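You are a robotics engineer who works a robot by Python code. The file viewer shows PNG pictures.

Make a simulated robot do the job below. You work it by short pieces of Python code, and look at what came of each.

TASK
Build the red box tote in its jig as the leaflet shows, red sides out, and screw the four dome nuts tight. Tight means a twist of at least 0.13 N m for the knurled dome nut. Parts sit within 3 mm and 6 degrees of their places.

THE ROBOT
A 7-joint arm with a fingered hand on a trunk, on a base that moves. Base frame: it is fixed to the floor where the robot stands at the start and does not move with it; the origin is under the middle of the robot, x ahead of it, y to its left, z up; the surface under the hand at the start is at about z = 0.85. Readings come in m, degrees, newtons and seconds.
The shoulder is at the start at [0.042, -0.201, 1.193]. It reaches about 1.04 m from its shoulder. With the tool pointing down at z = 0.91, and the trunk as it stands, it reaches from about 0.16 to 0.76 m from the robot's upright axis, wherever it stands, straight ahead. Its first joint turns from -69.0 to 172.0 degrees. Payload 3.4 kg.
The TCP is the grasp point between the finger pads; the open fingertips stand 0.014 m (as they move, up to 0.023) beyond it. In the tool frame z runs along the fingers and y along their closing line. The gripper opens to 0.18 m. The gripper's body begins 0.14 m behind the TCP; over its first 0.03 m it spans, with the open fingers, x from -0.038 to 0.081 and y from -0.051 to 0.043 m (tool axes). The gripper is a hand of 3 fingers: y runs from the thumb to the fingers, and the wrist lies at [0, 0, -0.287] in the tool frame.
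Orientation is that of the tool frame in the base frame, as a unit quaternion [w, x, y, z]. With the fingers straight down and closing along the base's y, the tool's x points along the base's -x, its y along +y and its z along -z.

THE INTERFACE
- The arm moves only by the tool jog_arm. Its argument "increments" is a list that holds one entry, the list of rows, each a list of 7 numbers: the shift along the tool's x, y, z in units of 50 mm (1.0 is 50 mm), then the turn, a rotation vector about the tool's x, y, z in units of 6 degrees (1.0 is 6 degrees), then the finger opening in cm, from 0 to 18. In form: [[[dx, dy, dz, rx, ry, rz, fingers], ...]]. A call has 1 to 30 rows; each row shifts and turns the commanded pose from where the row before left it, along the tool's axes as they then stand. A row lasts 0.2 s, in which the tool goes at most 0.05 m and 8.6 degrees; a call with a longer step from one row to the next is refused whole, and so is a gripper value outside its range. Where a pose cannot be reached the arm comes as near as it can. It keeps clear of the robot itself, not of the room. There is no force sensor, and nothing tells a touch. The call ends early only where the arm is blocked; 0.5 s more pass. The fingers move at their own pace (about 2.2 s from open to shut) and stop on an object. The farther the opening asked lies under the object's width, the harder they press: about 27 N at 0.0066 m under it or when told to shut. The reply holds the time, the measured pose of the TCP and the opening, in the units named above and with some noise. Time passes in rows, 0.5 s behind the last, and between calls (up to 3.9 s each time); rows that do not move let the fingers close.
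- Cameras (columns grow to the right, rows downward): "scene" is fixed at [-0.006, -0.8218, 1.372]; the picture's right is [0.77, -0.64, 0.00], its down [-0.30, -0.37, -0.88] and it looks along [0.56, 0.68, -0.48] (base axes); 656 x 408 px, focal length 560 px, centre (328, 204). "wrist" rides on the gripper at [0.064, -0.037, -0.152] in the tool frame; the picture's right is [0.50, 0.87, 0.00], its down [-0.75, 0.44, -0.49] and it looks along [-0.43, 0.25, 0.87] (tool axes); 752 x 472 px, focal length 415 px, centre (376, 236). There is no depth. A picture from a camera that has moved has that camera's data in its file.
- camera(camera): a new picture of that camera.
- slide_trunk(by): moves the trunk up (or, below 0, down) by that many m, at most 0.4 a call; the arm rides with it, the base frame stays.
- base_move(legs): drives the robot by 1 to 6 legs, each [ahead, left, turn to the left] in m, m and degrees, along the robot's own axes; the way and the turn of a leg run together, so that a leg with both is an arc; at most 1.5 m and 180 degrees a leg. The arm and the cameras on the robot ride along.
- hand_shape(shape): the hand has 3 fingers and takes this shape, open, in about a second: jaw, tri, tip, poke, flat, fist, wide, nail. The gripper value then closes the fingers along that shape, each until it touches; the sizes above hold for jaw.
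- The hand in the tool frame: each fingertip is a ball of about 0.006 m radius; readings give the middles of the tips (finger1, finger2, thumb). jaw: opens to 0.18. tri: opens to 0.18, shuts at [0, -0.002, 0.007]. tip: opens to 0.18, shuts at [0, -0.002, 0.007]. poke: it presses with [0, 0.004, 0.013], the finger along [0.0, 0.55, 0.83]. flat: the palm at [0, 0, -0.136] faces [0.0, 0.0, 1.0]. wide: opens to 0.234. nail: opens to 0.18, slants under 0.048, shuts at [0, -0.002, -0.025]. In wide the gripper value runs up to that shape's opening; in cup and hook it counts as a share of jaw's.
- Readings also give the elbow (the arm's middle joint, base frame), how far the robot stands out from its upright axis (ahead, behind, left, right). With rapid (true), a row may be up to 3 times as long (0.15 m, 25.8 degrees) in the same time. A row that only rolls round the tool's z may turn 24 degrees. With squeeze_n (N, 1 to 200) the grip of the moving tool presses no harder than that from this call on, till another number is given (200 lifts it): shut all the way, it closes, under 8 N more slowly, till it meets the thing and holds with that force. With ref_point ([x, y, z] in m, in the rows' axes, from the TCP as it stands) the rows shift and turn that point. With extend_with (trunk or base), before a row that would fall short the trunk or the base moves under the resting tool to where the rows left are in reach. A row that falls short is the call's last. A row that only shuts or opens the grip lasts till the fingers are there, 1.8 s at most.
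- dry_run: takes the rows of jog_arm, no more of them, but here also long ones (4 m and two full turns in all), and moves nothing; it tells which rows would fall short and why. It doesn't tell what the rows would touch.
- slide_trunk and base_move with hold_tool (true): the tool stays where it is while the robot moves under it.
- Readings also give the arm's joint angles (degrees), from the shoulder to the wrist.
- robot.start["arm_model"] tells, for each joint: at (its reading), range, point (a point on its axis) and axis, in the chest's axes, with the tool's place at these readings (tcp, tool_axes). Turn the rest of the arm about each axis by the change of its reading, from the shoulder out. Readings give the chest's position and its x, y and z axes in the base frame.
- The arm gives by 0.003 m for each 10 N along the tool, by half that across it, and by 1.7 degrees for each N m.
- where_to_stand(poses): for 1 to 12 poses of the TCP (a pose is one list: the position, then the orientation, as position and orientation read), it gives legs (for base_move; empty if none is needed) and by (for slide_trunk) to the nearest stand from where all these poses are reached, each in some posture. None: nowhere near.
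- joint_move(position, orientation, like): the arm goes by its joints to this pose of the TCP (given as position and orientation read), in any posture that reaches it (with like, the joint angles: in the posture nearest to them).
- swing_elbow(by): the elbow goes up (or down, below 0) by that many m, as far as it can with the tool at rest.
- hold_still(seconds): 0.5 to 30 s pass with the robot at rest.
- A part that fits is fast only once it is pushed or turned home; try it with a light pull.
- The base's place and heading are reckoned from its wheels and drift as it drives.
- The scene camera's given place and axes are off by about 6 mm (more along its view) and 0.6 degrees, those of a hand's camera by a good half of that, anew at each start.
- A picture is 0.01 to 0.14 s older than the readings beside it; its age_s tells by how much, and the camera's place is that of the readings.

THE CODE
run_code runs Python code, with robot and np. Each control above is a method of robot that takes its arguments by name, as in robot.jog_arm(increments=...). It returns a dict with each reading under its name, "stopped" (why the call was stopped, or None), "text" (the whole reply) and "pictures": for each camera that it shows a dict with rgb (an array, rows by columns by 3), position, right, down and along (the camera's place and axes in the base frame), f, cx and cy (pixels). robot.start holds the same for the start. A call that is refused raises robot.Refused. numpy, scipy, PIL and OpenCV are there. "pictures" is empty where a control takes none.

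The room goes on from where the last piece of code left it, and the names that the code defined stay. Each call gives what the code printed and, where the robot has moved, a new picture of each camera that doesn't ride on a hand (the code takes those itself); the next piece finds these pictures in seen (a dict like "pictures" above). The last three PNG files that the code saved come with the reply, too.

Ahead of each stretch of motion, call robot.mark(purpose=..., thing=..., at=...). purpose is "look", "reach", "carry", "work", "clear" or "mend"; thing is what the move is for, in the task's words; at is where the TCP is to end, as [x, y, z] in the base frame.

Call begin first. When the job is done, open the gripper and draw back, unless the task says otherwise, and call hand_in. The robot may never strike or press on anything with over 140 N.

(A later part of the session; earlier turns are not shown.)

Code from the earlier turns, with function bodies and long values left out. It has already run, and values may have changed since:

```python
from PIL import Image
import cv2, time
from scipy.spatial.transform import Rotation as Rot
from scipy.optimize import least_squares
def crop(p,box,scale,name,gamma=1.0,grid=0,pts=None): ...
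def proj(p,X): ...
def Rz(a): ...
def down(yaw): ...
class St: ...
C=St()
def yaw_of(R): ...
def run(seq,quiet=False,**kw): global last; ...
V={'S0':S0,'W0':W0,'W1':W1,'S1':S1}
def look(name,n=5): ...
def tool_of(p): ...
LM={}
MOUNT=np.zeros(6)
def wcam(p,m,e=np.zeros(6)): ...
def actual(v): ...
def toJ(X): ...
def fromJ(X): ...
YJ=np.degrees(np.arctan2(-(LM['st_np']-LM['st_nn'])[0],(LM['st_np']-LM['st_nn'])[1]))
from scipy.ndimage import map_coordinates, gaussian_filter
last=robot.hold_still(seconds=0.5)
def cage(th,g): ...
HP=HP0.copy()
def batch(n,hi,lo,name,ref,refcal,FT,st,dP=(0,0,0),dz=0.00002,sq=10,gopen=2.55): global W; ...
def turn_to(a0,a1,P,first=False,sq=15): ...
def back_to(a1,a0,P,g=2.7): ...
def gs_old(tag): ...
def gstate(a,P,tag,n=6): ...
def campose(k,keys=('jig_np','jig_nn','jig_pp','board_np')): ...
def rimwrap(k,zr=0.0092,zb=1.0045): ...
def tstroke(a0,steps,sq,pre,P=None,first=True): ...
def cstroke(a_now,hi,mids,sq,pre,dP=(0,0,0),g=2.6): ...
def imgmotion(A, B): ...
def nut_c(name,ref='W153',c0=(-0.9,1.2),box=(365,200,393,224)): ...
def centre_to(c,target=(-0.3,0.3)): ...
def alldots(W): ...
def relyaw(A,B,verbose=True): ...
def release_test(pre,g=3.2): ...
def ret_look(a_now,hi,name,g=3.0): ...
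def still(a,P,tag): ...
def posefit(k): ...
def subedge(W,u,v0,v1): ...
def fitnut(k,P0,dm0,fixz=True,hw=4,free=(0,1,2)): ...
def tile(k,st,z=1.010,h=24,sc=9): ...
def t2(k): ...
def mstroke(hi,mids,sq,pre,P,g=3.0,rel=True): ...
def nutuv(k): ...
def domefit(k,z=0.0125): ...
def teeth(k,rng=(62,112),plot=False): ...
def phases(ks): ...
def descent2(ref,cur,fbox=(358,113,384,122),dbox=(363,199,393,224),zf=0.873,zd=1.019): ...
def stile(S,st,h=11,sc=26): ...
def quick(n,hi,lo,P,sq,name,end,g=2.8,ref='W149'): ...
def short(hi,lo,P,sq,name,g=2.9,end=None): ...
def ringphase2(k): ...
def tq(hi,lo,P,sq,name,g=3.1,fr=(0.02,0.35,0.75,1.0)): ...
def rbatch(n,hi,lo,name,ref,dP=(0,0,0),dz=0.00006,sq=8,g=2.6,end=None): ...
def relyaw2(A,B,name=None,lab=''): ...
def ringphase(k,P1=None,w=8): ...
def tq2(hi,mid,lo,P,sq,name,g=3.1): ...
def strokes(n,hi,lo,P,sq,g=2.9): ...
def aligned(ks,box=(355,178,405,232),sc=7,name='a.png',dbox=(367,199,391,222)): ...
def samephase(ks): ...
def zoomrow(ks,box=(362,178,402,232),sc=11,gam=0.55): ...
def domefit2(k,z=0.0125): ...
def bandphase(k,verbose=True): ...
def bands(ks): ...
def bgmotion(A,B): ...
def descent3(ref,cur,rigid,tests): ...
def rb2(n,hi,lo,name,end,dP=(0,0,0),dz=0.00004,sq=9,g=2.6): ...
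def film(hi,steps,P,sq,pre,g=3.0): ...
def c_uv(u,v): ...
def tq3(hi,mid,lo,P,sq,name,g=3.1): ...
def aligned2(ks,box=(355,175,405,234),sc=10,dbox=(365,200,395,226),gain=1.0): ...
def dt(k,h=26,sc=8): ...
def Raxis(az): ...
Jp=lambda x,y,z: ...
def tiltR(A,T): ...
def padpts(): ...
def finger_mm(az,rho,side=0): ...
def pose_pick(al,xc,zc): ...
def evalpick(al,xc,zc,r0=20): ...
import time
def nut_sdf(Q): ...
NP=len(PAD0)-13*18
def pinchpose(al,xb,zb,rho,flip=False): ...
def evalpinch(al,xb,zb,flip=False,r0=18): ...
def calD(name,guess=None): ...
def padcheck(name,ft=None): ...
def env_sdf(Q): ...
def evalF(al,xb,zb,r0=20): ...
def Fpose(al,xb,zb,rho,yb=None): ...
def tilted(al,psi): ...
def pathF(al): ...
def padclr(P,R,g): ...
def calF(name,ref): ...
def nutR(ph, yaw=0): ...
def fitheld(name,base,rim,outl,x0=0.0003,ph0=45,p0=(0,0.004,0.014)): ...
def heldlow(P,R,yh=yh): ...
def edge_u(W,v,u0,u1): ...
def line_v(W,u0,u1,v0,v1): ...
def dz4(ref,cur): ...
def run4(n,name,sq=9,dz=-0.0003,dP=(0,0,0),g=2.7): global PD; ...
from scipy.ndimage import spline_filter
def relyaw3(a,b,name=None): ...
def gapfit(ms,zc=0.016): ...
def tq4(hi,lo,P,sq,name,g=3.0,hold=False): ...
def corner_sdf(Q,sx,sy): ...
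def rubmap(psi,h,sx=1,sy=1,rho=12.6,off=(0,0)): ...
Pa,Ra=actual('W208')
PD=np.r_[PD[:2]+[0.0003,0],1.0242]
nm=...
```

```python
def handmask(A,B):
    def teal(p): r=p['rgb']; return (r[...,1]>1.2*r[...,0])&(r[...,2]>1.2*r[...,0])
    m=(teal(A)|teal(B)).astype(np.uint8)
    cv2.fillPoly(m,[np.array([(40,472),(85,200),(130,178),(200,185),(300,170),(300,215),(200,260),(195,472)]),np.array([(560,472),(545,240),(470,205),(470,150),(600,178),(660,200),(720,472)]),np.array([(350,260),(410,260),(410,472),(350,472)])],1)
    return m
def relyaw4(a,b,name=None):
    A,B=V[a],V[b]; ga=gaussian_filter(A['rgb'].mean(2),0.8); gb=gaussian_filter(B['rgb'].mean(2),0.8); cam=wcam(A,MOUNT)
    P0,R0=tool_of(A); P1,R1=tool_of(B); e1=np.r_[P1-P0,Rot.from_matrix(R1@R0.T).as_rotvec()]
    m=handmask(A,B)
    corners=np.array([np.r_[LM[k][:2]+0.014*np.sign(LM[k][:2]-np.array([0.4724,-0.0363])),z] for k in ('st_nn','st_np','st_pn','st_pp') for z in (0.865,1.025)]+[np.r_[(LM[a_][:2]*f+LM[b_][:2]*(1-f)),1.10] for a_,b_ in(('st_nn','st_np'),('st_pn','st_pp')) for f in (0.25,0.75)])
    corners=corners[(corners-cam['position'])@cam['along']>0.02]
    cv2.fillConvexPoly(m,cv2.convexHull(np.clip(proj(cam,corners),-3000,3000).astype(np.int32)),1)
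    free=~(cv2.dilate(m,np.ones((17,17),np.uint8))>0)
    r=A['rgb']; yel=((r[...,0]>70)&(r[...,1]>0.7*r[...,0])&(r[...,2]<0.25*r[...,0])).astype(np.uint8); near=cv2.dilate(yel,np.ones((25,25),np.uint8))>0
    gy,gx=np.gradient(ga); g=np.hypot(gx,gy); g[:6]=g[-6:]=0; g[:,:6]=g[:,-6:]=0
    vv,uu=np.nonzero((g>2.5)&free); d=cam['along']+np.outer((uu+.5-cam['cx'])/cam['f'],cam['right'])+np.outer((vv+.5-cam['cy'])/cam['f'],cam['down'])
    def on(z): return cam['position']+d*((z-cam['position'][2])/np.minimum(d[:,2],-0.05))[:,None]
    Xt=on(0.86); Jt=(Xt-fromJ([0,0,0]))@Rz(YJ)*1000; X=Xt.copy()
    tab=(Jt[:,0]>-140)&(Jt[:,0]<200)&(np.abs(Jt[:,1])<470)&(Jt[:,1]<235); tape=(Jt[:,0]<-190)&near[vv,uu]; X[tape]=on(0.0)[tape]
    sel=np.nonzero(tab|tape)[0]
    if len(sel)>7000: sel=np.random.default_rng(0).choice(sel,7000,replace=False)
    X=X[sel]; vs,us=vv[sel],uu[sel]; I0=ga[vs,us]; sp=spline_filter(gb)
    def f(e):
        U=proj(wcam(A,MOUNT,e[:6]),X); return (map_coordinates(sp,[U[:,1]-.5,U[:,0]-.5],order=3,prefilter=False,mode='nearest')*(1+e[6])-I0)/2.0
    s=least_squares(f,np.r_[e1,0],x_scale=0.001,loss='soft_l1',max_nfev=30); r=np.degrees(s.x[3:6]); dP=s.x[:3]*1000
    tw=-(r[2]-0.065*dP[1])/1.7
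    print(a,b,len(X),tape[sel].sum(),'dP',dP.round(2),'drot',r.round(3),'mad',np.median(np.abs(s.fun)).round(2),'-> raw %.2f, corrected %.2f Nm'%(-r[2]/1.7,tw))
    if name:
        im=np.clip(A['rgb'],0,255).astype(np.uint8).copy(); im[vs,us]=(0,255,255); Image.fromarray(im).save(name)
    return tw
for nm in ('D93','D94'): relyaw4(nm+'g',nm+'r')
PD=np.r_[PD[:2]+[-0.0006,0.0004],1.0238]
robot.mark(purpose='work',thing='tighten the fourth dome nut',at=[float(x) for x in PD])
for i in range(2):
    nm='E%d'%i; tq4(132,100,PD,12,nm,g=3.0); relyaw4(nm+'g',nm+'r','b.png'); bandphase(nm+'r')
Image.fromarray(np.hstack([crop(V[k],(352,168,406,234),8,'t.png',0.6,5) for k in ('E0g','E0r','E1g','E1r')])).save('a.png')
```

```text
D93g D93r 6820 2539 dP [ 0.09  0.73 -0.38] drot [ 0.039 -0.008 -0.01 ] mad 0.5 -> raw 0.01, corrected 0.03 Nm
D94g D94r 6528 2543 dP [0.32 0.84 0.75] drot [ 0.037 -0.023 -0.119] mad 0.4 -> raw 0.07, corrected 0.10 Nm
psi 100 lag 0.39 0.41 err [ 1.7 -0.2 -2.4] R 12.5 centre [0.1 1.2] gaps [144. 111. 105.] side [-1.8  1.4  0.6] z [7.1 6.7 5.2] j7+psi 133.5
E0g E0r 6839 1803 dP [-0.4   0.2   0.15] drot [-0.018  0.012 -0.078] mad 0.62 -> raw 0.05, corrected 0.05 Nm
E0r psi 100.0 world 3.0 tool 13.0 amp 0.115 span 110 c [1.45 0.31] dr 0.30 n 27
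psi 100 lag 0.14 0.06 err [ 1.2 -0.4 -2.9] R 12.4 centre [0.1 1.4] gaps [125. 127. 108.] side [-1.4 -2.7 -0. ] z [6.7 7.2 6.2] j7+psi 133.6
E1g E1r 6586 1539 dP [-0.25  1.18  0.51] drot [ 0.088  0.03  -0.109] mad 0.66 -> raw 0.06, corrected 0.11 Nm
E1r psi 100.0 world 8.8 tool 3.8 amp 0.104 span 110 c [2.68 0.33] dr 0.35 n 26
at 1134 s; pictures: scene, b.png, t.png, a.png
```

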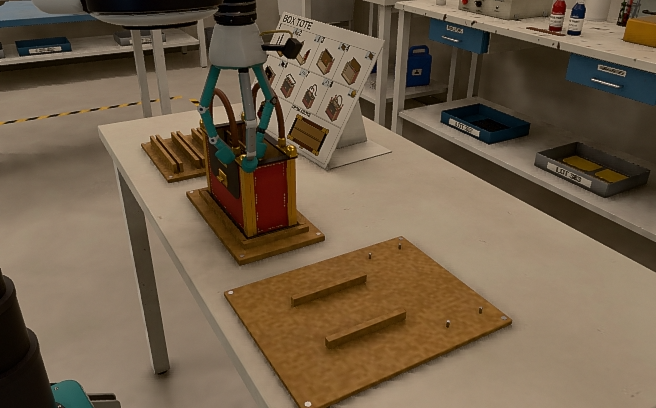

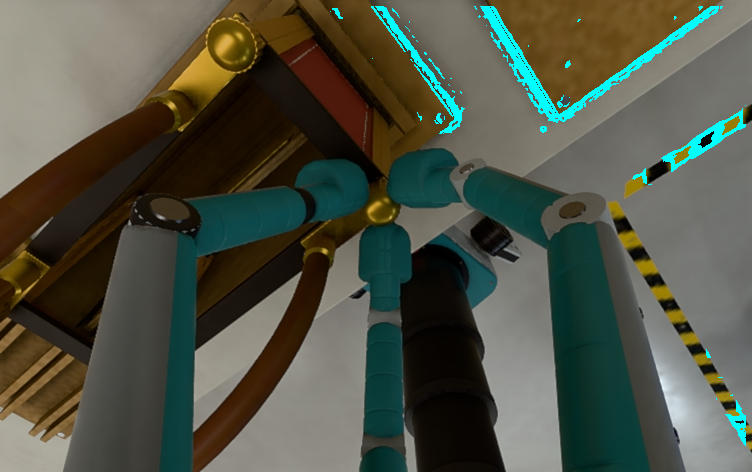

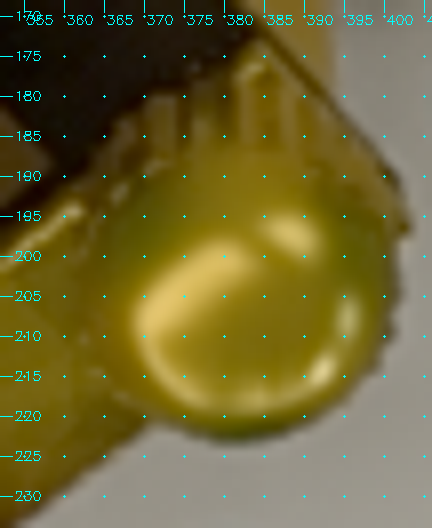

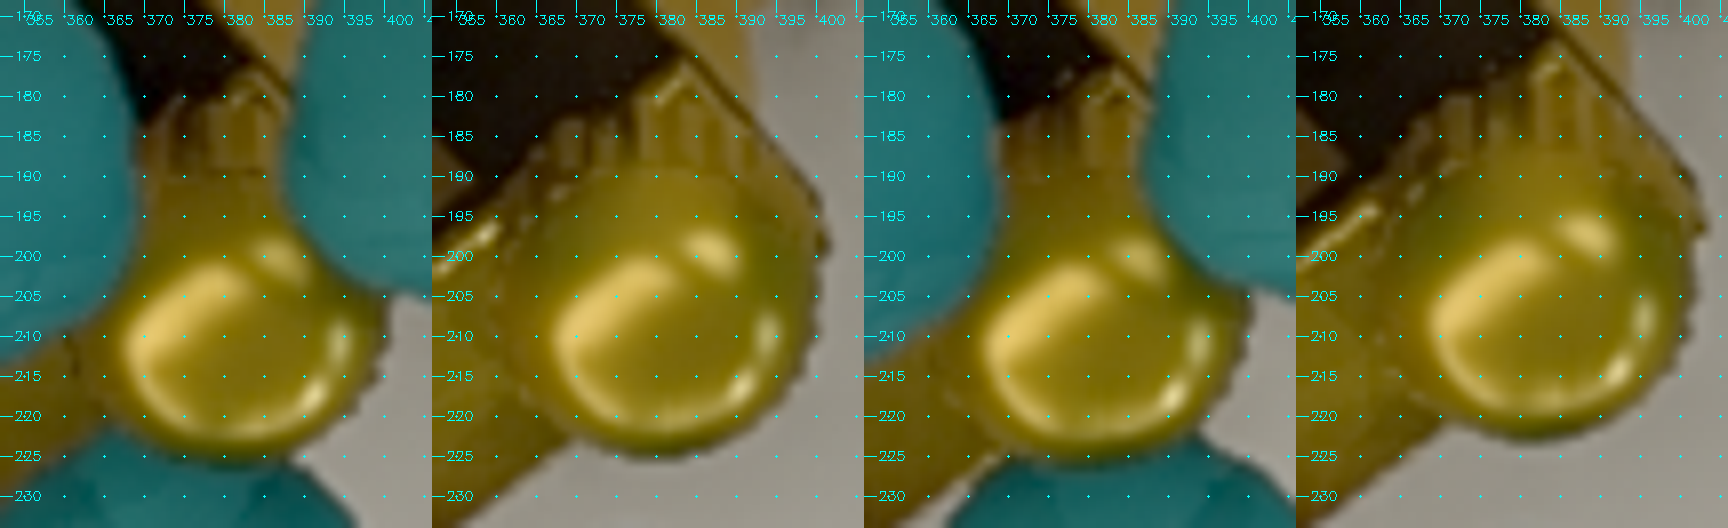

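```python
for i in range(2,5):
    nm='E%d'%i; tq4(132,100,PD,12,nm,g=3.0); tw=relyaw4(nm+'g',nm+'r'); bandphase(nm+'r')
Image.fromarray(np.vstack([np.hstack([crop(V['E%d%s'%(i,s)],(352,168,406,234),8,'t.png',0.6,0) for i in (1,2,3,4)]) for s in 'gr'])).save('a.png')
```

```text
psi 100 lag 0.07 0.07 err [ 3.8 -1.3 -1.9] R 12.8 centre [-1.2  1.6] gaps [136. 136.  88.] side [-3.9 -3.4 -0.1] z [8.  7.1 7. ] j7+psi 133.2
E2g E2r 6595 1667 dP [-0.41  1.18  1.65] drot [ 0.005  0.039 -0.034] mad 0.63 -> raw 0.02, corrected 0.07 Nm
E2r psi 100.0 world 13.8 tool 8.8 amp 0.114 span 110 c [1.65 1.11] dr -0.05 n 26
psi 100 lag 0.39 0.28 err [ 2.2 -0.1 -2.1] R 12.4 centre [0.6 0.5] gaps [127. 136.  97.] side [-5.  -4.6  0.2] z [7.3 8.4 5.9] j7+psi 133.3
E3g E3r 6465 1561 dP [-0.43  0.16 -0.23] drot [ 0.011  0.086 -0.094] mad 0.56 -> raw 0.06, corrected 0.06 Nm
E3r psi 100.0 world 14.6 tool 9.6 amp 0.111 span 110 c [2.08 0.57] dr 0.07 n 26
psi 100 lag 0.3 0.38 err [ 0.9  1.1 -2.1] R 12.1 centre [1.8 1.7] gaps [137. 116. 106.] side [-4.2 -3.7 -0.3] z [7.2 7.  6.2] j7+psi 133.5
E4g E4r 6867 1877 dP [-0.51 -0.56  0.35] drot [-0.016  0.004 -0.155] mad 0.58 -> raw 0.09, corrected 0.07 Nm
E4r psi 100.0 world 8.3 tool 3.3 amp 0.075 span 110 c [2.32 0.54] dr 0.55 n 25
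at 1148 s; pictures: scene, t.png, a.png
```

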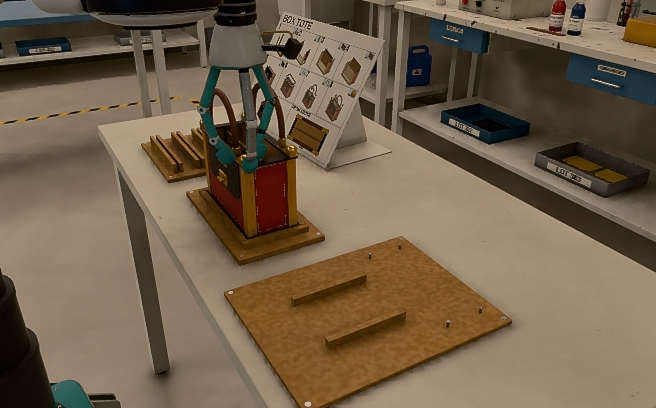

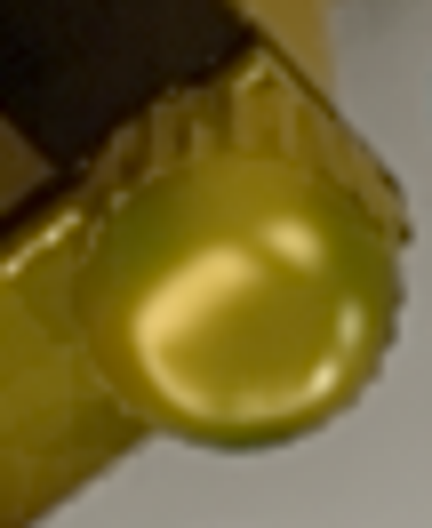

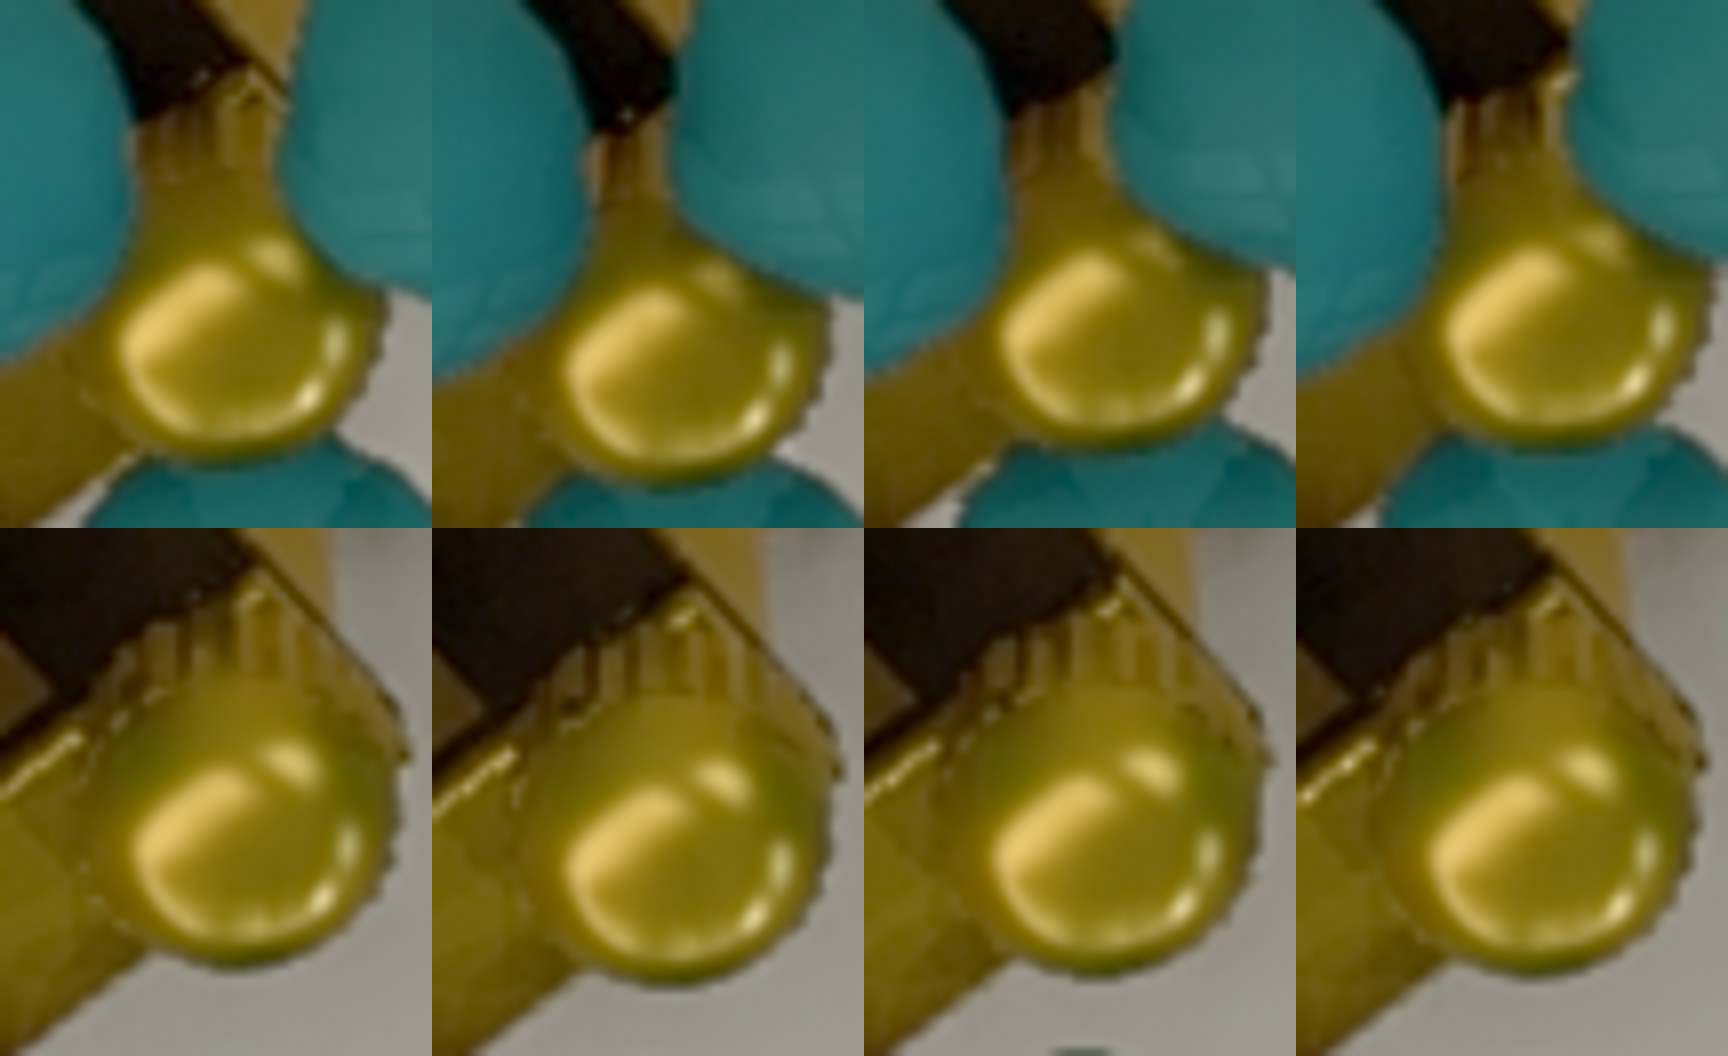

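```python
keys=list(V.keys()); i0=keys.index('W120') if 'W120' in keys else 0
rows=[]
for a,b in zip(keys[i0:-1],keys[i0+1:]):
    A,B=V[a],V[b]
    if 'read' not in A or 'read' not in B or 'cmd' not in A: continue
    if A['cmd'][0][2]<1.0 or A['cmd'][0][2]>1.03: continue
    if A['read']['finger_gap']<0.0195 and B['read']['finger_gap']>0.024 and np.linalg.norm(A['cmd'][0]-B['cmd'][0])<3e-4 and abs(yaw_of(A['cmd'][1])-yaw_of(B['cmd'][1]))<0.3:
        ft=np.array(A['read']['fingertips'])*1000; side=np.array([ft[i,:2]@[-np.sin(np.radians(z)),np.cos(np.radians(z))] for i,z in enumerate((30,150,-90))]); rad=np.array([ft[i,:2]@[np.cos(np.radians(z)),np.sin(np.radians(z))] for i,z in enumerate((30,150,-90))])
        st=min(('st_nn','st_np','st_pn','st_pp'),key=lambda k:np.linalg.norm(LM[k][:2]-A['cmd'][0][:2]))
        rows.append((a,b,st)); print(a,b,st,'t',A['read']['clock'],'psi',round(yaw_of(A['cmd'][1])%360),'cmdz',round(A['cmd'][0][2],4),'z',A['read']['position'][2],B['read']['position'][2],'side',side.round(1),'rad',rad.round(1),'tipz',ft[:,2].round(1))
```

```text
X4b X5 st_pp t 453.1 psi 146 cmdz 1.0173 z 1.0178 1.018 side [-2.5  0.7 -0.3] rad [ 9.5 12.9 12.9] tipz [5.6 5.7 6.1]
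R1a R1b st_np t 638.7 psi 267 cmdz 1.0188 z 1.0184 1.0184 side [-1.3 -2.9  0.9] rad [12.3 12.9 11. ] tipz [6.3 6.8 6.3]
H288 W161 st_np t 680.7 psi 288 cmdz 1.019 z 1.0163 1.0188 side [ 6.9  3.2 -0.2] rad [-0.5  6.5 15.9] tipz [3.8 5.2 5.7]
W164g W164r st_np t 721.0 psi 264 cmdz 1.0198 z 1.0173 1.0167 side [-1.1 -4.2  0.2] rad [ 5.  12.7  8.6] tipz [4.9 7.2 6.6]
W165g W165r st_np t 727.1 psi 268 cmdz 1.0198 z 1.0182 1.0194 side [-1.1 -5.4 -0.3] rad [ 9.7 10.3 10.1] tipz [5.6 6.8 7.6]
W166g W166r st_np t 732.3 psi 270 cmdz 1.0198 z 1.0175 1.0194 side [-2.8 -8.1 -0.1] rad [13.2  4.2  7.3] tipz [5.5 7.1 7. ]
W172g W172r st_pp t 767.5 psi 270 cmdz 1.02 z 1.0186 1.0183 side [-1.5 -1.9 -0. ] rad [13.1 12.4 11.3] tipz [7.4 7.5 6.1]
W173g W173r st_pp t 773.8 psi 270 cmdz 1.02 z 1.0178 1.0193 side [ 1.3 -1.3  0.3] rad [10.2 12.3 10.1] tipz [5.7 7.1 6.5]
W175g W175r st_pp t 792.8 psi 270 cmdz 1.02 z 1.017 1.0185 side [-0.1 -2.4  0.2] rad [12.2 13.9 11.2] tipz [7.4 5.9 6. ]
W177g W177r st_pp t 807.6 psi 270 cmdz 1.02 z 1.0179 1.0179 side [ 2.2 -1.7  0.5] rad [11.9 12.6 12.5] tipz [7.6 6.6 5.8]
F16 F1r st_pp t 880.8 psi 274 cmdz 1.02 z 1.0179 1.0185 side [-1.7 -0.9  0.2] rad [10.2 15.  10.1] tipz [6.5 7.6 6. ]
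W182g W182r st_pn t 898.4 psi 90 cmdz 1.0196 z 1.0168 1.0192 side [-3.3 -3.   0.5] rad [ 9.4 15.1 10.3] tipz [6.3 6.9 6.4]
W184f W184r st_pn t 911.4 psi 90 cmdz 1.0196 z 1.0189 1.0189 side [-3.8 -4.1 -0.2] rad [10.8 13.3 10.5] tipz [5.6 7.3 6.1]
W185g W185r st_pn t 916.9 psi 92 cmdz 1.0196 z 1.0182 1.0183 side [-2.8 -3.4  0.4] rad [ 8.6 12.   9.1] tipz [6.1 8.  6.8]
W209 W210 st_nn t 956.8 psi 84 cmdz 1.0238 z 1.0232 1.0212 side [-0.2 -1.8  0.4] rad [12.2 14.  10.6] tipz [7.1 7.3 6.8]
D0g D0r st_nn t 962.3 psi 86 cmdz 1.024 z 1.0215 1.0223 side [-0.5 -0.1 -1. ] rad [12.9 13.6 10.2] tipz [7.1 6.8 5.9]
D1g D1r st_nn t 967.9 psi 86 cmdz 1.024 z 1.0226 1.0219 side [-1.1 -0.7  0.1] rad [12.3 14.2 10.2] tipz [7.6 7.1 7. ]
D2g D2r st_nn t 973.4 psi 86 cmdz 1.024 z 1.0211 1.0228 side [ 0.1 -1.2  1. ] rad [11.5 14.1 11.4] tipz [7.1 7.3 6.8]
D55 D5r st_nn t 1040.5 psi 84 cmdz 1.0227 z 1.0199 1.0195 side [-1.7 -3.1  0.7] rad [13.2 12.1 12.4] tipz [6.8 6.6 7.7]
D7g D7r st_nn t 1045.9 psi 84 cmdz 1.0243 z 1.0217 1.023 side [-0.3 -0.4 -0.1] rad [12.5 13.3 12.2] tipz [7.5 6.4 6.9]
D8g D8r st_nn t 1080.3 psi 84 cmdz 1.0242 z 1.021 1.0227 side [-0.3 -0.6 -0.3] rad [12.1 13.3 10.9] tipz [7.4 7.2 6.6]
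D90g D90r st_nn t 1102.6 psi 84 cmdz 1.0242 z 1.0217 1.0236 side [-1.  -0.4  0.4] rad [12.6 13.1 11.8] tipz [6.7 6.5 6. ]
D91g D91r st_nn t 1107.6 psi 84 cmdz 1.0242 z 1.0216 1.0225 side [ 0.  -1.5 -0.3] rad [12.7 13.9 12.2] tipz [7.  7.4 6.9]
D92g D92r st_nn t 1112.7 psi 84 cmdz 1.0242 z 1.0232 1.0231 side [-0.9  0.8 -0.1] rad [13.2 12.  11.5] tipz [6.6 8.2 5.5]
D93g D93r st_nn t 1117.9 psi 84 cmdz 1.0242 z 1.0223 1.0219 side [-1.1 -0.1 -0.5] rad [13.  12.5 12.7] tipz [6.8 7.5 5.7]
D94g D94r st_nn t 1123.0 psi 84 cmdz 1.0242 z 1.0215 1.0225 side [-1.4 -0.5 -0.1] rad [13.  13.8 11.3] tipz [7.7 6.9 5.6]
E0g E0r st_nn t 1127.9 psi 100 cmdz 1.0238 z 1.0214 1.0218 side [-1.8  1.4  0.6] rad [12.8 12.7 11.3] tipz [7.1 6.7 5.2]
E1g E1r st_nn t 1132.7 psi 100 cmdz 1.0238 z 1.0209 1.0225 side [-1.4 -2.7 -0. ] rad [12.8 12.9 11. ] tipz [6.7 7.2 6.2]
E2g E2r st_nn t 1137.3 psi 100 cmdz 1.0238 z 1.0219 1.0218 side [-3.9 -3.4 -0.1] rad [11.1 14.3 11.1] tipz [8.  7.1 7. ]
E3g E3r st_nn t 1141.7 psi 100 cmdz 1.0238 z 1.0217 1.0225 side [-5.  -4.6  0.2] rad [12.1 11.6 11.9] tipz [7.3 8.4 5.9]
E4g E4r st_nn t 1146.6 psi 100 cmdz 1.0238 z 1.0217 1.0216 side [-4.2 -3.7 -0.3] rad [13.5 11.4 10.2] tipz [7.2 7.  6.2]
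at 1148 s; pictures: none, as the robot has not moved
```

```python
ims=[]
for a,b,st in rows[:14]:
    try:
        relyaw4(a,b,'t.png'); ims.append(np.array(Image.open('t.png').resize((376,236))))
    except Exception as e: print(a,e); ims.append(np.zeros((236,376,3),np.uint8))
ims+= [np.zeros((236,376,3),np.uint8)]*2
Image.fromarray(np.vstack([np.hstack(ims[i:i+4]) for i in (0,4,8,12)])).save('a.png')
print(robot.start['arm_model'])
```

```text
X4b X5 7000 0 dP [-0.51  0.66  0.08] drot [ 0.067  0.112 -0.514] mad 0.78 -> raw 0.30, corrected 0.33 Nm
R1a R1b 7000 0 dP [-0.04 -0.87  0.18] drot [-0.037  0.123 -0.291] mad 0.78 -> raw 0.17, corrected 0.14 Nm
H288 W161 7000 0 dP [-0.91  2.25  0.55] drot [ 0.199 -0.218 -0.286] mad 0.76 -> raw 0.17, corrected 0.25 Nm
W164g W164r 7000 0 dP [-1.83 -3.66 -1.22] drot [-0.233  0.124 -0.078] mad 0.91 -> raw 0.05, corrected -0.09 Nm
W165g W165r 7000 0 dP [ 0.46 -0.96  0.62] drot [ 0.115  0.344 -0.307] mad 0.74 -> raw 0.18, corrected 0.14 Nm
W166g W166r 7000 0 dP [0.39 2.28 0.34] drot [ 0.454 -0.301  0.14 ] mad 0.92 -> raw -0.08, corrected 0.00 Nm
W172g W172r 3492 0 dP [ 0.08 -1.03 -0.94] drot [ 0.424  0.106 -0.092] mad 0.34 -> raw 0.05, corrected 0.01 Nm
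W173g W173r 4000 0 dP [-0.57 -1.    0.79] drot [-0.035  0.228 -0.171] mad 0.76 -> raw 0.10, corrected 0.06 Nm
W175g W175r 3854 0 dP [-0.61 -0.38  1.3 ] drot [-0.273  0.034 -0.316] mad 0.79 -> raw 0.19, corrected 0.17 Nm
W177g W177r 3846 0 dP [-0.55 -0.12 -0.37] drot [ 0.093 -0.028 -0.277] mad 0.58 -> raw 0.16, corrected 0.16 Nm
F16 F1r 4065 0 dP [ 0.02 -1.17  0.61] drot [-0.374  0.042 -0.392] mad 0.69 -> raw 0.23, corrected 0.19 Nm
W182g W182r 7000 990 dP [0.73 1.06 0.63] drot [ 0.069 -0.172 -0.212] mad 0.65 -> raw 0.12, corrected 0.16 Nm
W184f W184r 7000 1006 dP [0.01 1.37 0.13] drot [ 0.007 -0.069 -0.09 ] mad 0.53 -> raw 0.05, corrected 0.11 Nm
W185g W185r 7000 939 dP [ 0.03  1.87 -0.2 ] drot [-0.061 -0.183 -0.14 ] mad 0.63 -> raw 0.08, corrected 0.15 Nm
{'at': [116.35, 33.49, -75.2, 92.56, -68.51, 115.16, 156.35], 'range': [[-66.0, 170.0], [-23.0, 147.0], [-147.0, 147.0], [2.0, 144.0], [-164.0, 164.0], [-115.0, 115.0], [-172.0, 172.0]], 'point': [[0.0159, -0.1218, 0.0008], [0.0159, -0.1967, 0.0011], [0.102, -0.2603, 0.0443], [0.3146, -0.3827, 0.1602], [0.3765, -0.3047, 0.2236], [0.3955, -0.0772, 0.3267], [0.3998, -0.0775, 0.2719]], 'axis': [[-0.0003, -1.0, 0.0035], [0.4469, -0.0033, -0.8946], [0.7459, -0.5507, 0.3746], [-0.5583, -0.2101, 0.8026], [0.3296, 0.8316, 0.4469], [-0.913, 0.4013, -0.0735], [0.0776, -0.0061, -0.997]], 'slides': [False, False, False, False, False, False, False], 'tcp': [0.4178, -0.0789, 0.0404], 'tool_axes': [[-0.997, 0.0003, -0.0776], [0.0008, 1.0, -0.006], [0.0776, -0.0061, -0.997]]}
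at 1148 s; pictures: t.png, a.png
```

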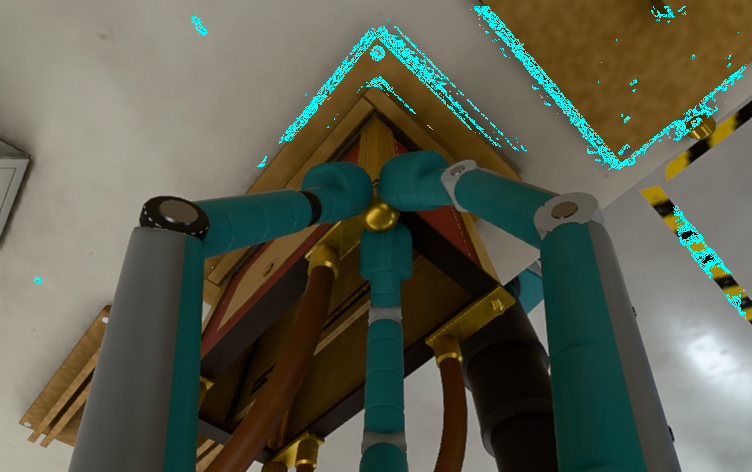

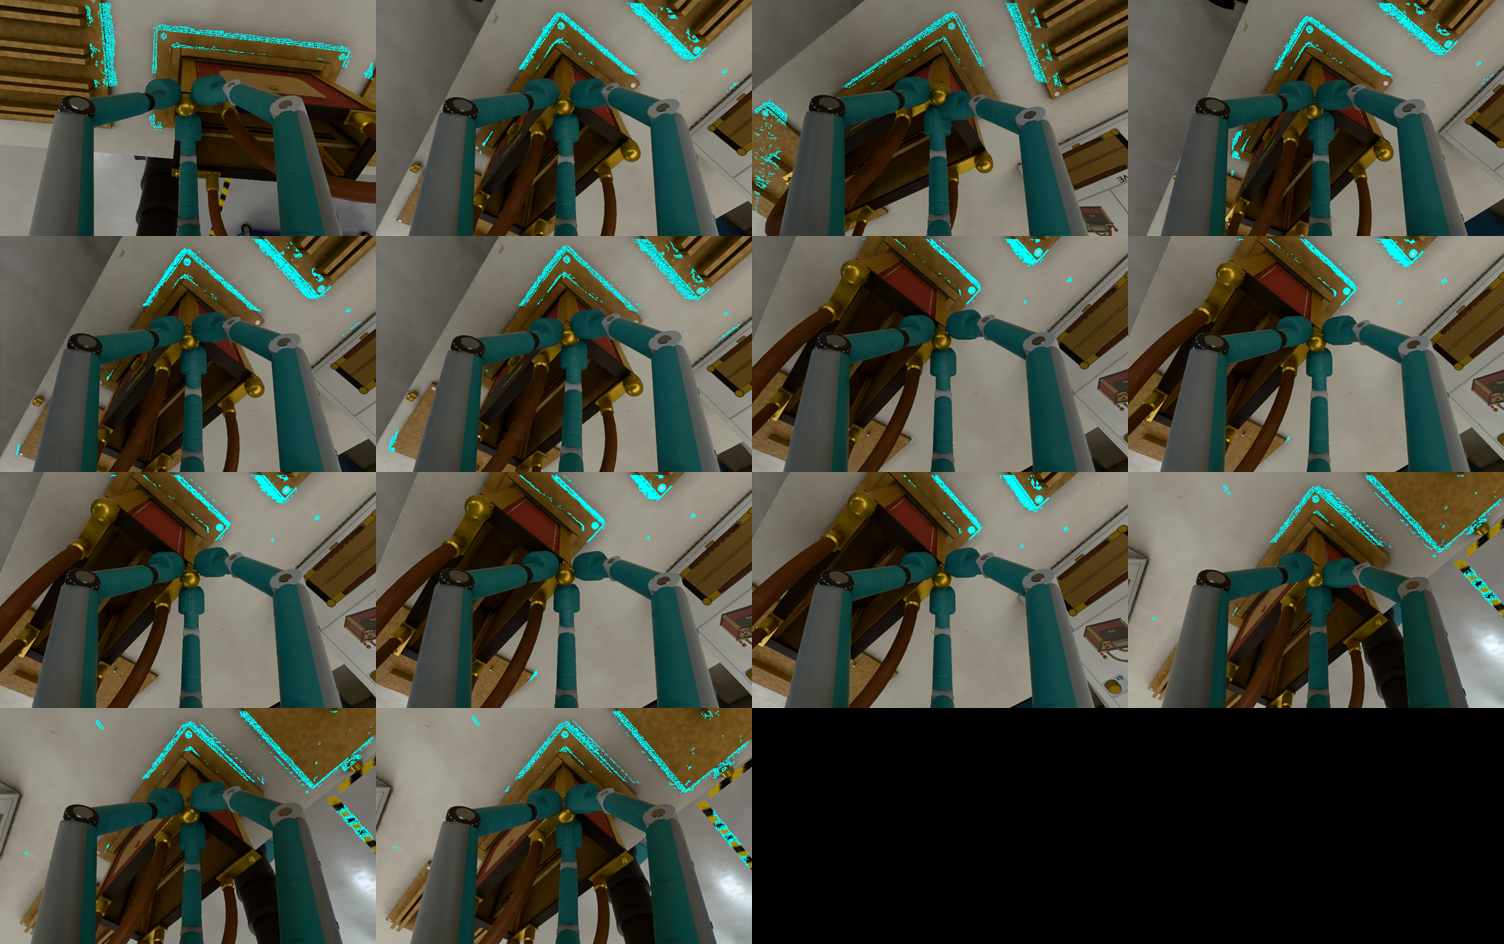

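```python
AZ=np.radians([30,150,270]); E_=np.c_[np.cos(AZ),np.sin(AZ)]; T_=np.c_[-np.sin(AZ),np.cos(AZ)]
def simstroke(F,A,kt=1.2,kr=0.82,ktt=5.0,mu=0.9,rho=13.2,r=8.6,c0=(0,0),shift=lambda f:(0,0),kb=4.0,Fb=3.0,ra=None,n=40,roll=0.41):
    """all in the tool frame; forward = +angle. nut centre c (tool frame) = c0 + planned shift + give of the box"""
    K=np.array([kt,kt,ktt]); c=np.array(c0,float)
    def forces(al,c):
        Nn=np.c_[np.cos(al),np.sin(al)]; P=c+rho*Nn; a=(P*E_).sum(1); d=(P*T_).sum(1); am=a.mean()
        Fc=F if ra is None else (min(F,8.2*(am-ra)) if am>ra else kr*(am-ra))
        Fi=Fc+kr*(a-am); f=-Fi[:,None]*E_-(K*d)[:,None]*T_; Tn=np.c_[-np.sin(al),np.cos(al)]
        return f,-(f*Nn).sum(1),(f*Tn).sum(1),d,a
    al=AZ+np.arcsin(np.clip(-(T_@c)/rho,-1,1)); out=[]; u=np.zeros(2)
    for k in range(n+1):
        f_=k/n; al0=al-(np.radians(A)/n*(1-roll) if k else 0); cp=np.array(c0)+np.array(shift(f_))
        for it in range(60):
            c=cp+u; al=al0.copy()
            for j in range(12):
                f,N,T,d,a=forces(al,c); ex=np.sign(T)*np.maximum(np.abs(T)-mu*np.maximum(N,0),0)
                if np.abs(ex).max()<0.02: break
                al=al+ex/(K*rho*1.3+3)
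            S=f.sum(0); nu=np.linalg.norm(u); Rb=u*kb if nu*kb<Fb else u/nu*(Fb+0.02*nu); e=S-Rb
            if np.linalg.norm(e)<0.05: break
            u=u+e/(ktt+kb+4)
        out.append((A*f_,T.sum()*r/1000,*d,*u,*(T/np.maximum(N,1e-3)),*S))
    return np.array(out)
t0=time.time()
np.set_printoptions(precision=2,suppress=True,linewidth=200)
print('check, 12 N 32 deg',simstroke(12,32,n=16)[-1])
for mu in (0.7,1.0,1.3):
    for F in (3,4,5,6,8,10,12):
        o=simstroke(F,70,mu=mu,n=14); print('mu',mu,'F',F,'tq@30,50,70',o[[6,10,14],1].round(3),'sides',o[-1,2:5],'box',o[-1,5:7],'fric',o[-1,7:10])
print(time.time()-t0)
```

```text
check, 12 N 32 deg [32.    0.1  -5.24 -5.24 -2.34  1.93  0.    0.11  0.21  0.48  3.06  0.  ]
mu 0.7 F 3 tq@30,50,70 [0.06 0.06 0.06] sides [-2.47 -2.74 -0.46] box [-0.16 -0.  ] fric [0.7 0.7 0.7]
mu 0.7 F 4 tq@30,50,70 [0.08 0.1  0.09] sides [-2.89 -7.03 -0.69] box [-1.63 -1.  ] fric [0.7  0.55 0.7 ]
mu 0.7 F 5 tq@30,50,70 [0.09 0.11 0.1 ] sides [-7.07 -8.11 -0.67] box [-2.24  0.6 ] fric [0.59 0.31 0.7 ]
mu 0.7 F 6 tq@30,50,70 [0.09 0.11 0.1 ] sides [-7.42 -8.39 -0.92] box [-1.61  0.56] fric [0.44 0.29 0.7 ]
mu 0.7 F 8 tq@30,50,70 [0.1  0.11 0.11] sides [-8.18 -8.83 -1.6 ] box [-0.41  0.38] fric [0.24 0.23 0.7 ]
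mu 0.7 F 10 tq@30,50,70 [0.11 0.14 0.14] sides [-10.91 -10.91  -4.32] box [ 4.39 -0.  ] fric [0.06 0.38 0.44]
mu 0.7 F 12 tq@30,50,70 [0.09 0.12 0.1 ] sides [-10.91 -10.91  -4.32] box [ 4.39 -0.  ] fric [-0.01  0.26  0.36]
mu 1.0 F 3 tq@30,50,70 [0.09 0.12 0.12] sides [-7.06 -8.11 -0.67] box [-2.25  0.6 ] fric [0.95 0.5  1.  ]
mu 1.0 F 4 tq@30,50,70 [0.1  0.12 0.13] sides [-7.59 -8.49 -1.03] box [-1.34  0.52] fric [0.68 0.49 1.  ]
mu 1.0 F 5 tq@30,50,70 [0.11 0.13 0.14] sides [-8.14 -8.8  -1.52] box [-0.49  0.38] fric [0.51 0.47 1.  ]
mu 1.0 F 6 tq@30,50,70 [0.14 0.19 0.21] sides [-10.91 -10.91  -4.32] box [4.39 0.  ] fric [0.25 0.73 0.65]
mu 1.0 F 8 tq@30,50,70 [0.12 0.17 0.17] sides [-10.91 -10.91  -4.32] box [ 4.39 -0.  ] fric [0.15 0.54 0.54]
mu 1.0 F 10 tq@30,50,70 [0.11 0.14 0.14] sides [-10.91 -10.91  -4.32] box [ 4.39 -0.  ] fric [0.06 0.38 0.44]
mu 1.0 F 12 tq@30,50,70 [0.09 0.12 0.1 ] sides [-10.91 -10.91  -4.32] box [ 4.39 -0.  ] fric [-0.01  0.26  0.36]
mu 1.3 F 3 tq@30,50,70 [0.1  0.14 0.15] sides [-7.89 -8.65 -1.22] box [-0.89  0.44] fric [0.8  0.65 1.3 ]
mu 1.3 F 4 tq@30,50,70 [0.12 0.15 0.17] sides [-8.3  -8.94 -1.87] box [-0.18  0.37] fric [0.6 0.6 1.3]
mu 1.3 F 5 tq@30,50,70 [0.15 0.21 0.22] sides [-10.91 -10.91  -4.32] box [ 4.39 -0.  ] fric [0.3  0.85 0.72]
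mu 1.3 F 6 tq@30,50,70 [0.14 0.19 0.21] sides [-10.91 -10.91  -4.32] box [ 4.39 -0.  ] fric [0.25 0.73 0.65]
mu 1.3 F 8 tq@30,50,70 [0.12 0.17 0.17] sides [-10.91 -10.91  -4.32] box [ 4.39 -0.  ] fric [0.15 0.54 0.54]
mu 1.3 F 10 tq@30,50,70 [0.11 0.14 0.14] sides [-10.91 -10.91  -4.32] box [ 4.39 -0.  ] fric [0.06 0.38 0.44]
mu 1.3 F 12 tq@30,50,70 [0.09 0.12 0.1 ] sides [-10.91 -10.91  -4.32] box [ 4.39 -0.  ] fric [-0.01  0.26  0.36]
1.13297438621521
at 1148 s; pictures: none, as the robot has not moved
```

```python
t0=time.time()
for kt in (1.2,):
  for mu in (0.55,0.7,0.9):
    for F in (4,6,8,10):
        row=[]
        for sx in (-2,0,2,4,6,8):
            o=simstroke(F,66,mu=mu,kt=kt,ktt=15,kb=3,n=11,shift=lambda f:(sx*f,0)); row.append('%.3f(u%.1f,%.1f c%.1f)'%(o[:,1].max(),o[-1,5],o[-1,6],sx+o[-1,5]))
        print('mu',mu,'F',F,*row)
print(time.time()-t0)
```

```text
mu 0.55 F 4 0.066(u-0.6,-0.9 c-2.6) 0.064(u-0.3,-0.1 c-0.3) 0.067(u-1.0,0.9 c1.0) 0.068(u-3.2,2.8 c0.8) 0.062(u-4.9,3.2 c1.1) 0.058(u-6.7,3.5 c1.3)
mu 0.55 F 6 0.083(u-0.8,0.4 c-2.8) 0.092(u-2.5,0.5 c-2.5) 0.095(u-4.4,0.6 c-2.4) 0.093(u-4.1,1.4 c-0.1) 0.082(u-4.0,3.0 c2.0) 0.079(u-5.6,3.5 c2.4)
mu 0.55 F 8 0.075(u-0.7,0.4 c-2.7) 0.088(u-1.8,0.5 c-1.8) 0.099(u-3.7,0.6 c-1.7) 0.107(u-5.6,0.7 c-1.6) 0.111(u-2.4,3.2 c3.6) 0.104(u-3.8,4.1 c4.2)
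mu 0.55 F 10 0.074(u-0.5,0.4 c-2.5) 0.083(u-0.9,0.4 c-0.9) 0.097(u-2.3,0.6 c-0.3) 0.113(u-4.1,0.6 c-0.1) 0.132(u-5.7,0.7 c0.3) 0.132(u-0.9,6.4 c7.1)
mu 0.7 F 4 0.078(u-0.5,-0.7 c-2.5) 0.095(u-1.5,-0.9 c-1.5) 0.105(u-3.0,1.1 c-1.0) 0.096(u-3.8,1.8 c0.2) 0.079(u-5.0,2.6 c1.0) 0.074(u-6.7,2.9 c1.3)
mu 0.7 F 6 0.093(u-0.6,0.4 c-2.6) 0.107(u-1.6,0.5 c-1.6) 0.114(u-3.6,0.6 c-1.6) 0.117(u-5.6,0.7 c-1.6) 0.106(u-3.7,2.3 c2.3) 0.101(u-5.1,3.0 c2.9)
mu 0.7 F 8 0.088(u-0.4,0.4 c-2.4) 0.103(u-0.8,0.4 c-0.8) 0.121(u-1.9,0.5 c0.1) 0.137(u-3.7,0.6 c0.3) 0.182(u-0.9,0.2 c5.1) 0.135(u-0.6,4.2 c7.4)
mu 0.7 F 10 0.116(u-0.1,0.4 c-2.1) 0.119(u-0.4,0.4 c-0.4) 0.123(u-0.5,0.4 c1.5) 0.163(u0.0,0.3 c4.0) 0.189(u0.7,0.0 c6.7) 0.162(u-1.0,0.0 c7.0)
mu 0.9 F 4 0.110(u-0.6,0.4 c-2.6) 0.119(u-1.8,0.5 c-1.8) 0.120(u-3.8,0.6 c-1.8) 0.116(u-3.9,1.3 c0.1) 0.110(u-5.4,1.7 c0.6) 0.106(u-7.1,1.9 c0.9)
mu 0.9 F 6 0.106(u-0.3,0.4 c-2.3) 0.124(u-0.8,0.4 c-0.8) 0.141(u-1.9,0.5 c0.1) 0.157(u-3.8,0.6 c0.2) 0.149(u-1.5,2.8 c4.5) 0.129(u-0.6,3.9 c7.4)
mu 0.9 F 8 0.134(u0.1,0.4 c-1.9) 0.134(u-0.2,0.4 c-0.2) 0.155(u-0.3,0.4 c1.7) 0.222(u1.4,0.1 c5.4) 0.219(u0.7,0.0 c6.7) 0.192(u-1.0,0.0 c7.0)
mu 0.9 F 10 0.195(u8.6,0.0 c6.6) 0.195(u6.6,0.0 c6.6) 0.195(u4.6,0.0 c6.6) 0.194(u2.6,0.0 c6.6) 0.189(u0.7,0.0 c6.7) 0.162(u-1.0,0.0 c7.0)
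21.053241968154907
at 1148 s; pictures: none, as the robot has not moved
```

```python
print(HP.shape, toJ(HP[0])*1000, toJ(HP[len(HP)//2-1])*1000)
def links_mm(az,a,d):
    J=np.array([[a+12,-7.5],[a+27,-20],[55+0.6*(a-9),-70],[30,-140]]); e=np.array([np.cos(np.radians(az)),np.sin(np.radians(az)),0]); t=np.array([-e[1],e[0],0]); o=[]
    for p,q in zip(J[:-1],J[1:]):
        for f in np.linspace(0,1,10): s=p+(q-p)*f; o.append(e*s[0]+t*d*(s[1]+140)/147+[0,0,s[1]])
    return np.array(o)
def handle_pts(st):
    """front/back handle centre line in J mm from that stud, z from the tab top"""
    H=np.array([toJ(h) for h in HP])*1000; S=toJ(LM[st])*1000; H=H[np.abs(H[:,0]-S[0])<20]; return H-[S[0],S[1],1004.0]
def handclr(st,psi,c,h,a,d):
    sx=1 if st[3]=='n' else -1; sy=1 if st[4]=='n' else -1; R=down(psi-YJ); P=np.array([0,0,h])-R@np.r_[c,0]; H=handle_pts(st); i=np.argmin(np.linalg.norm(H,axis=1)); foot=H[i]; out=[]
    for az,ai,di in zip((30,150,-90),a,d):
        Q=P+finger_mm(az,ai,di)[:NP]@R.T; L=P+links_mm(az,ai,di)@R.T
        dd=np.c_[np.hypot(Q[:,0]-foot[0],Q[:,1]-foot[1])-7.0,Q[:,2]-14.0]; fer=(np.linalg.norm(np.maximum(dd,0),axis=1)+np.minimum(dd.max(1),0)).min()
        tube=np.sqrt(((Q[:,None]-H[None])**2).sum(2).min())-5.3; lk=np.sqrt(((L[:,None]-H[None])**2).sum(2).min())-5.3-7.5
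        out.append((min(corner_sdf(Q,sx,sy)),min(fer,tube),lk))
    return np.array(out).min(0).round(1)
print('check D55',handclr('st_nn',84,(0.6,0.3),15,(13.2,12.1,12.4),(-1.7,-3.1,0.7)))
for hi in (260,256,252):
    print('open at',hi,handclr('st_nn',hi,(0,1),15.7,(20.8,)*3,(0,0,0)),'closed',handclr('st_nn',hi,(0,1),15.7,(13,13.5,11),(0,0,0)))
for A in (0,15,30,45,60,70):
    lag=np.radians(0.59*A); c=np.array([13.2*np.sin(lag)*0.8,0.5]); Pn_=c+13.2*np.c_[np.cos(AZ-lag),np.sin(AZ-lag)]; a=(Pn_*E_).sum(1); d=(Pn_*T_).sum(1); d[2]=0
    print(A,'c',c,'a',a,'d',d,'loaded',handclr('st_nn',256-A,c,15.7,a,d),'released',handclr('st_nn',256-A,c,15.7,(21.3,)*3,(0,0,0)),'| cfg A loaded',handclr('st_nn',136-A,c,15.7,a,d))
```

```text
(228, 3) [  41.17  -60.73 1028.57] [  41.17   58.48 1028.5 ]
check D55 [ 0.   5.5 10. ]
open at 260 [ 1.3 -0.7  4.7] closed [-0.2  0.8  4.7]
open at 256 [1.8 1.3 6.9] closed [0.  2.2 6.9]
open at 252 [3.1 3.5 9.2] closed [0.5 3.9 8.9]
0 c [0.  0.5] a [13.45 13.45 12.7 ] d [ 0.43 -0.43  0.  ] loaded [0.1 2.8 7.7] released [2.4 1.8 7.5] | cfg A loaded [0.1 2.8 7.7]
15 c [1.62 0.5 ] a [14.7  11.89 12.54] d [-2.41 -3.28  0.  ] loaded [ 2.4  7.4 13.1] released [ 5.8  9.8 16.3] | cfg A loaded [ 2.6  7.8 13.3]
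30 c [3.21 0.5 ] a [15.61 10.04 12.08] d [-5.19 -6.05  0.  ] loaded [ 2.5 10.8 17.9] released [ 1.6 16.2 23.4] | cfg A loaded [ 2.3 11.6 18.2]
45 c [4.72 0.5 ] a [16.15  7.97 11.31] d [-7.83 -8.69  0.  ] loaded [ 1.3 10.9 16.1] released [ 0.7 10.6 16.7] | cfg A loaded [ 0.9 12.1 16.2]
60 c [6.12 0.5 ] a [16.31  5.71 10.26] d [-10.27 -11.14   0.  ] loaded [0.7 5.8 9.6] released [0.7 4.  9.5] | cfg A loaded [0.7 7.2 9.4]
70 c [6.97 0.5 ] a [16.2   4.13  9.42] d [-11.76 -12.63   0.  ] loaded [0.  2.4 4.5] released [ 0.9 -0.7  4.4] | cfg A loaded [0.4 3.8 3.9]
at 1148 s; pictures: none, as the robot has not moved
```

```python
for A in (40,46,50):
    print(A,'released cfg A',handclr('st_nn',136-A,(0.105*A,1.2),15.7,(21.3,)*3,(0,0,0)))
ND=PD+down(100)@np.array([0.00055,0.00145,0]); ND[2]=1.0236
def tcp_for(N,psi,cx,cy=1.2): return N-down(psi)@np.array([cx,cy,0])/1000
def fstate(tag,P,n=2):
    look(tag,n); ft=np.array(last['fingertips'])*1000; a=(ft[:,:2]*E_).sum(1); d=(ft[:,:2]*T_).sum(1)
    A=np.c_[2*ft[:,:2],np.ones(3)]; s=np.linalg.solve(A,(ft[:,:2]**2).sum(1)); Rc=np.sqrt(s[2]+s[0]**2+s[1]**2)
    az=np.degrees(np.arctan2(ft[:,1]-s[1],ft[:,0]-s[0])); lag=(np.array([30,150,270])-az+180)%360-180
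    print(tag,'psi %.0f'%(yaw_of(C.R)%360),'err',((np.array(last['position'])-P)*1000).round(1),'a',a.round(1),'d',d.round(1),'z',ft[:,2].round(1),'centre',s[:2].round(1),'R %.1f'%Rc,'lag',lag.round(0),'gap',last['finger_gap'])
    return dict(a=a,d=d,c=s[:2],R=Rc,lag=lag)
def goto_open(P,psi,g=None):
    a0=yaw_of(C.R); a0=psi+((a0-psi+180)%360-180); m=max(1,int(np.ceil(abs(psi-a0)/14))); seq=[]
    for k in range(1,m+1):
        f=k/m; f=0.5*f+0.5*(0.5-0.5*np.cos(np.pi*f)); seq.append((C.P+(P-C.P)*f,down(a0+(psi-a0)*f),C.g if g is None else g))
    return seq
def windfilm(N,hi,steps,sq,pre,k=0.105,cx0=0.0):
    P=tcp_for(N,hi,cx0); run(goto_open(P,hi)+[(P,down(hi),0)],quiet=True,squeeze_n=sq); fstate(pre+'0',P); T=[pre+'0']
    for i,a in enumerate(steps):
        P=tcp_for(N,a,cx0+k*(hi-a)); run([(P,down(a),0)],quiet=True); s=fstate(pre+str(i+1),P); T.append(pre+str(i+1))
        if s['R']<10.5 or np.ptp(s['lag'])>38: print('stop'); break
    return T
T=windfilm(ND,135,[124,113,102,91],9,'G')
Image.fromarray(np.hstack([crop(V[k],(345,160,425,250),4.5,'t.png',0.6,0) for k in T])).save('a.png')
```

```text
40 released cfg A [ 2.2  5.6 13. ]
46 released cfg A [1.6 2.2 9.3]
50 released cfg A [ 0.9 -0.2  6.7]
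G0 psi 135 err [ 1.2  0.4 -3.1] a [14.9 12.8 11.8] d [ 0.8 -0.2  0.4] z [6.8 7.3 7. ] centre [1.1 1.4] R 13.2 lag [-1. -7.  3.] gap 0.0136
G1 psi 124 err [ 2.6 -0.6 -3. ] a [14.  12.8 11.2] d [-1.6  0.  -0.2] z [6.9 7.  5.9] centre [0.8 1.6] R 12.8 lag [12. -8.  4.] gap 0.013
G2 psi 113 err [ 2.  -0.5 -2.6] a [15.4 11.2 11.3] d [-2.3 -1.4 -0.7] z [7.  6.3 7.8] centre [2.5 1.1] R 12.8 lag [ 9. -4. 14.] gap 0.0118
G3 psi 102 err [ 1.1 -0.9 -2.2] a [15.4 12.6  9.7] d [-2.3 -0.9 -0.1] z [7.  7.3 6.7] centre [1.8 3.1] R 12.9 lag [ 18. -12.   9.] gap 0.0125
G4 psi 91 err [ 2.3 -2.2 -1.5] a [13.5  6.2  4.7] d [ 1.1  5.4 -0.2] z [6.3 4.4 4.6] centre [-0.3  6.8] R 11.5 lag [ 25. -77.  -0.] gap 0.0112
stop
at 1154 s; pictures: scene, t.png, a.png
```

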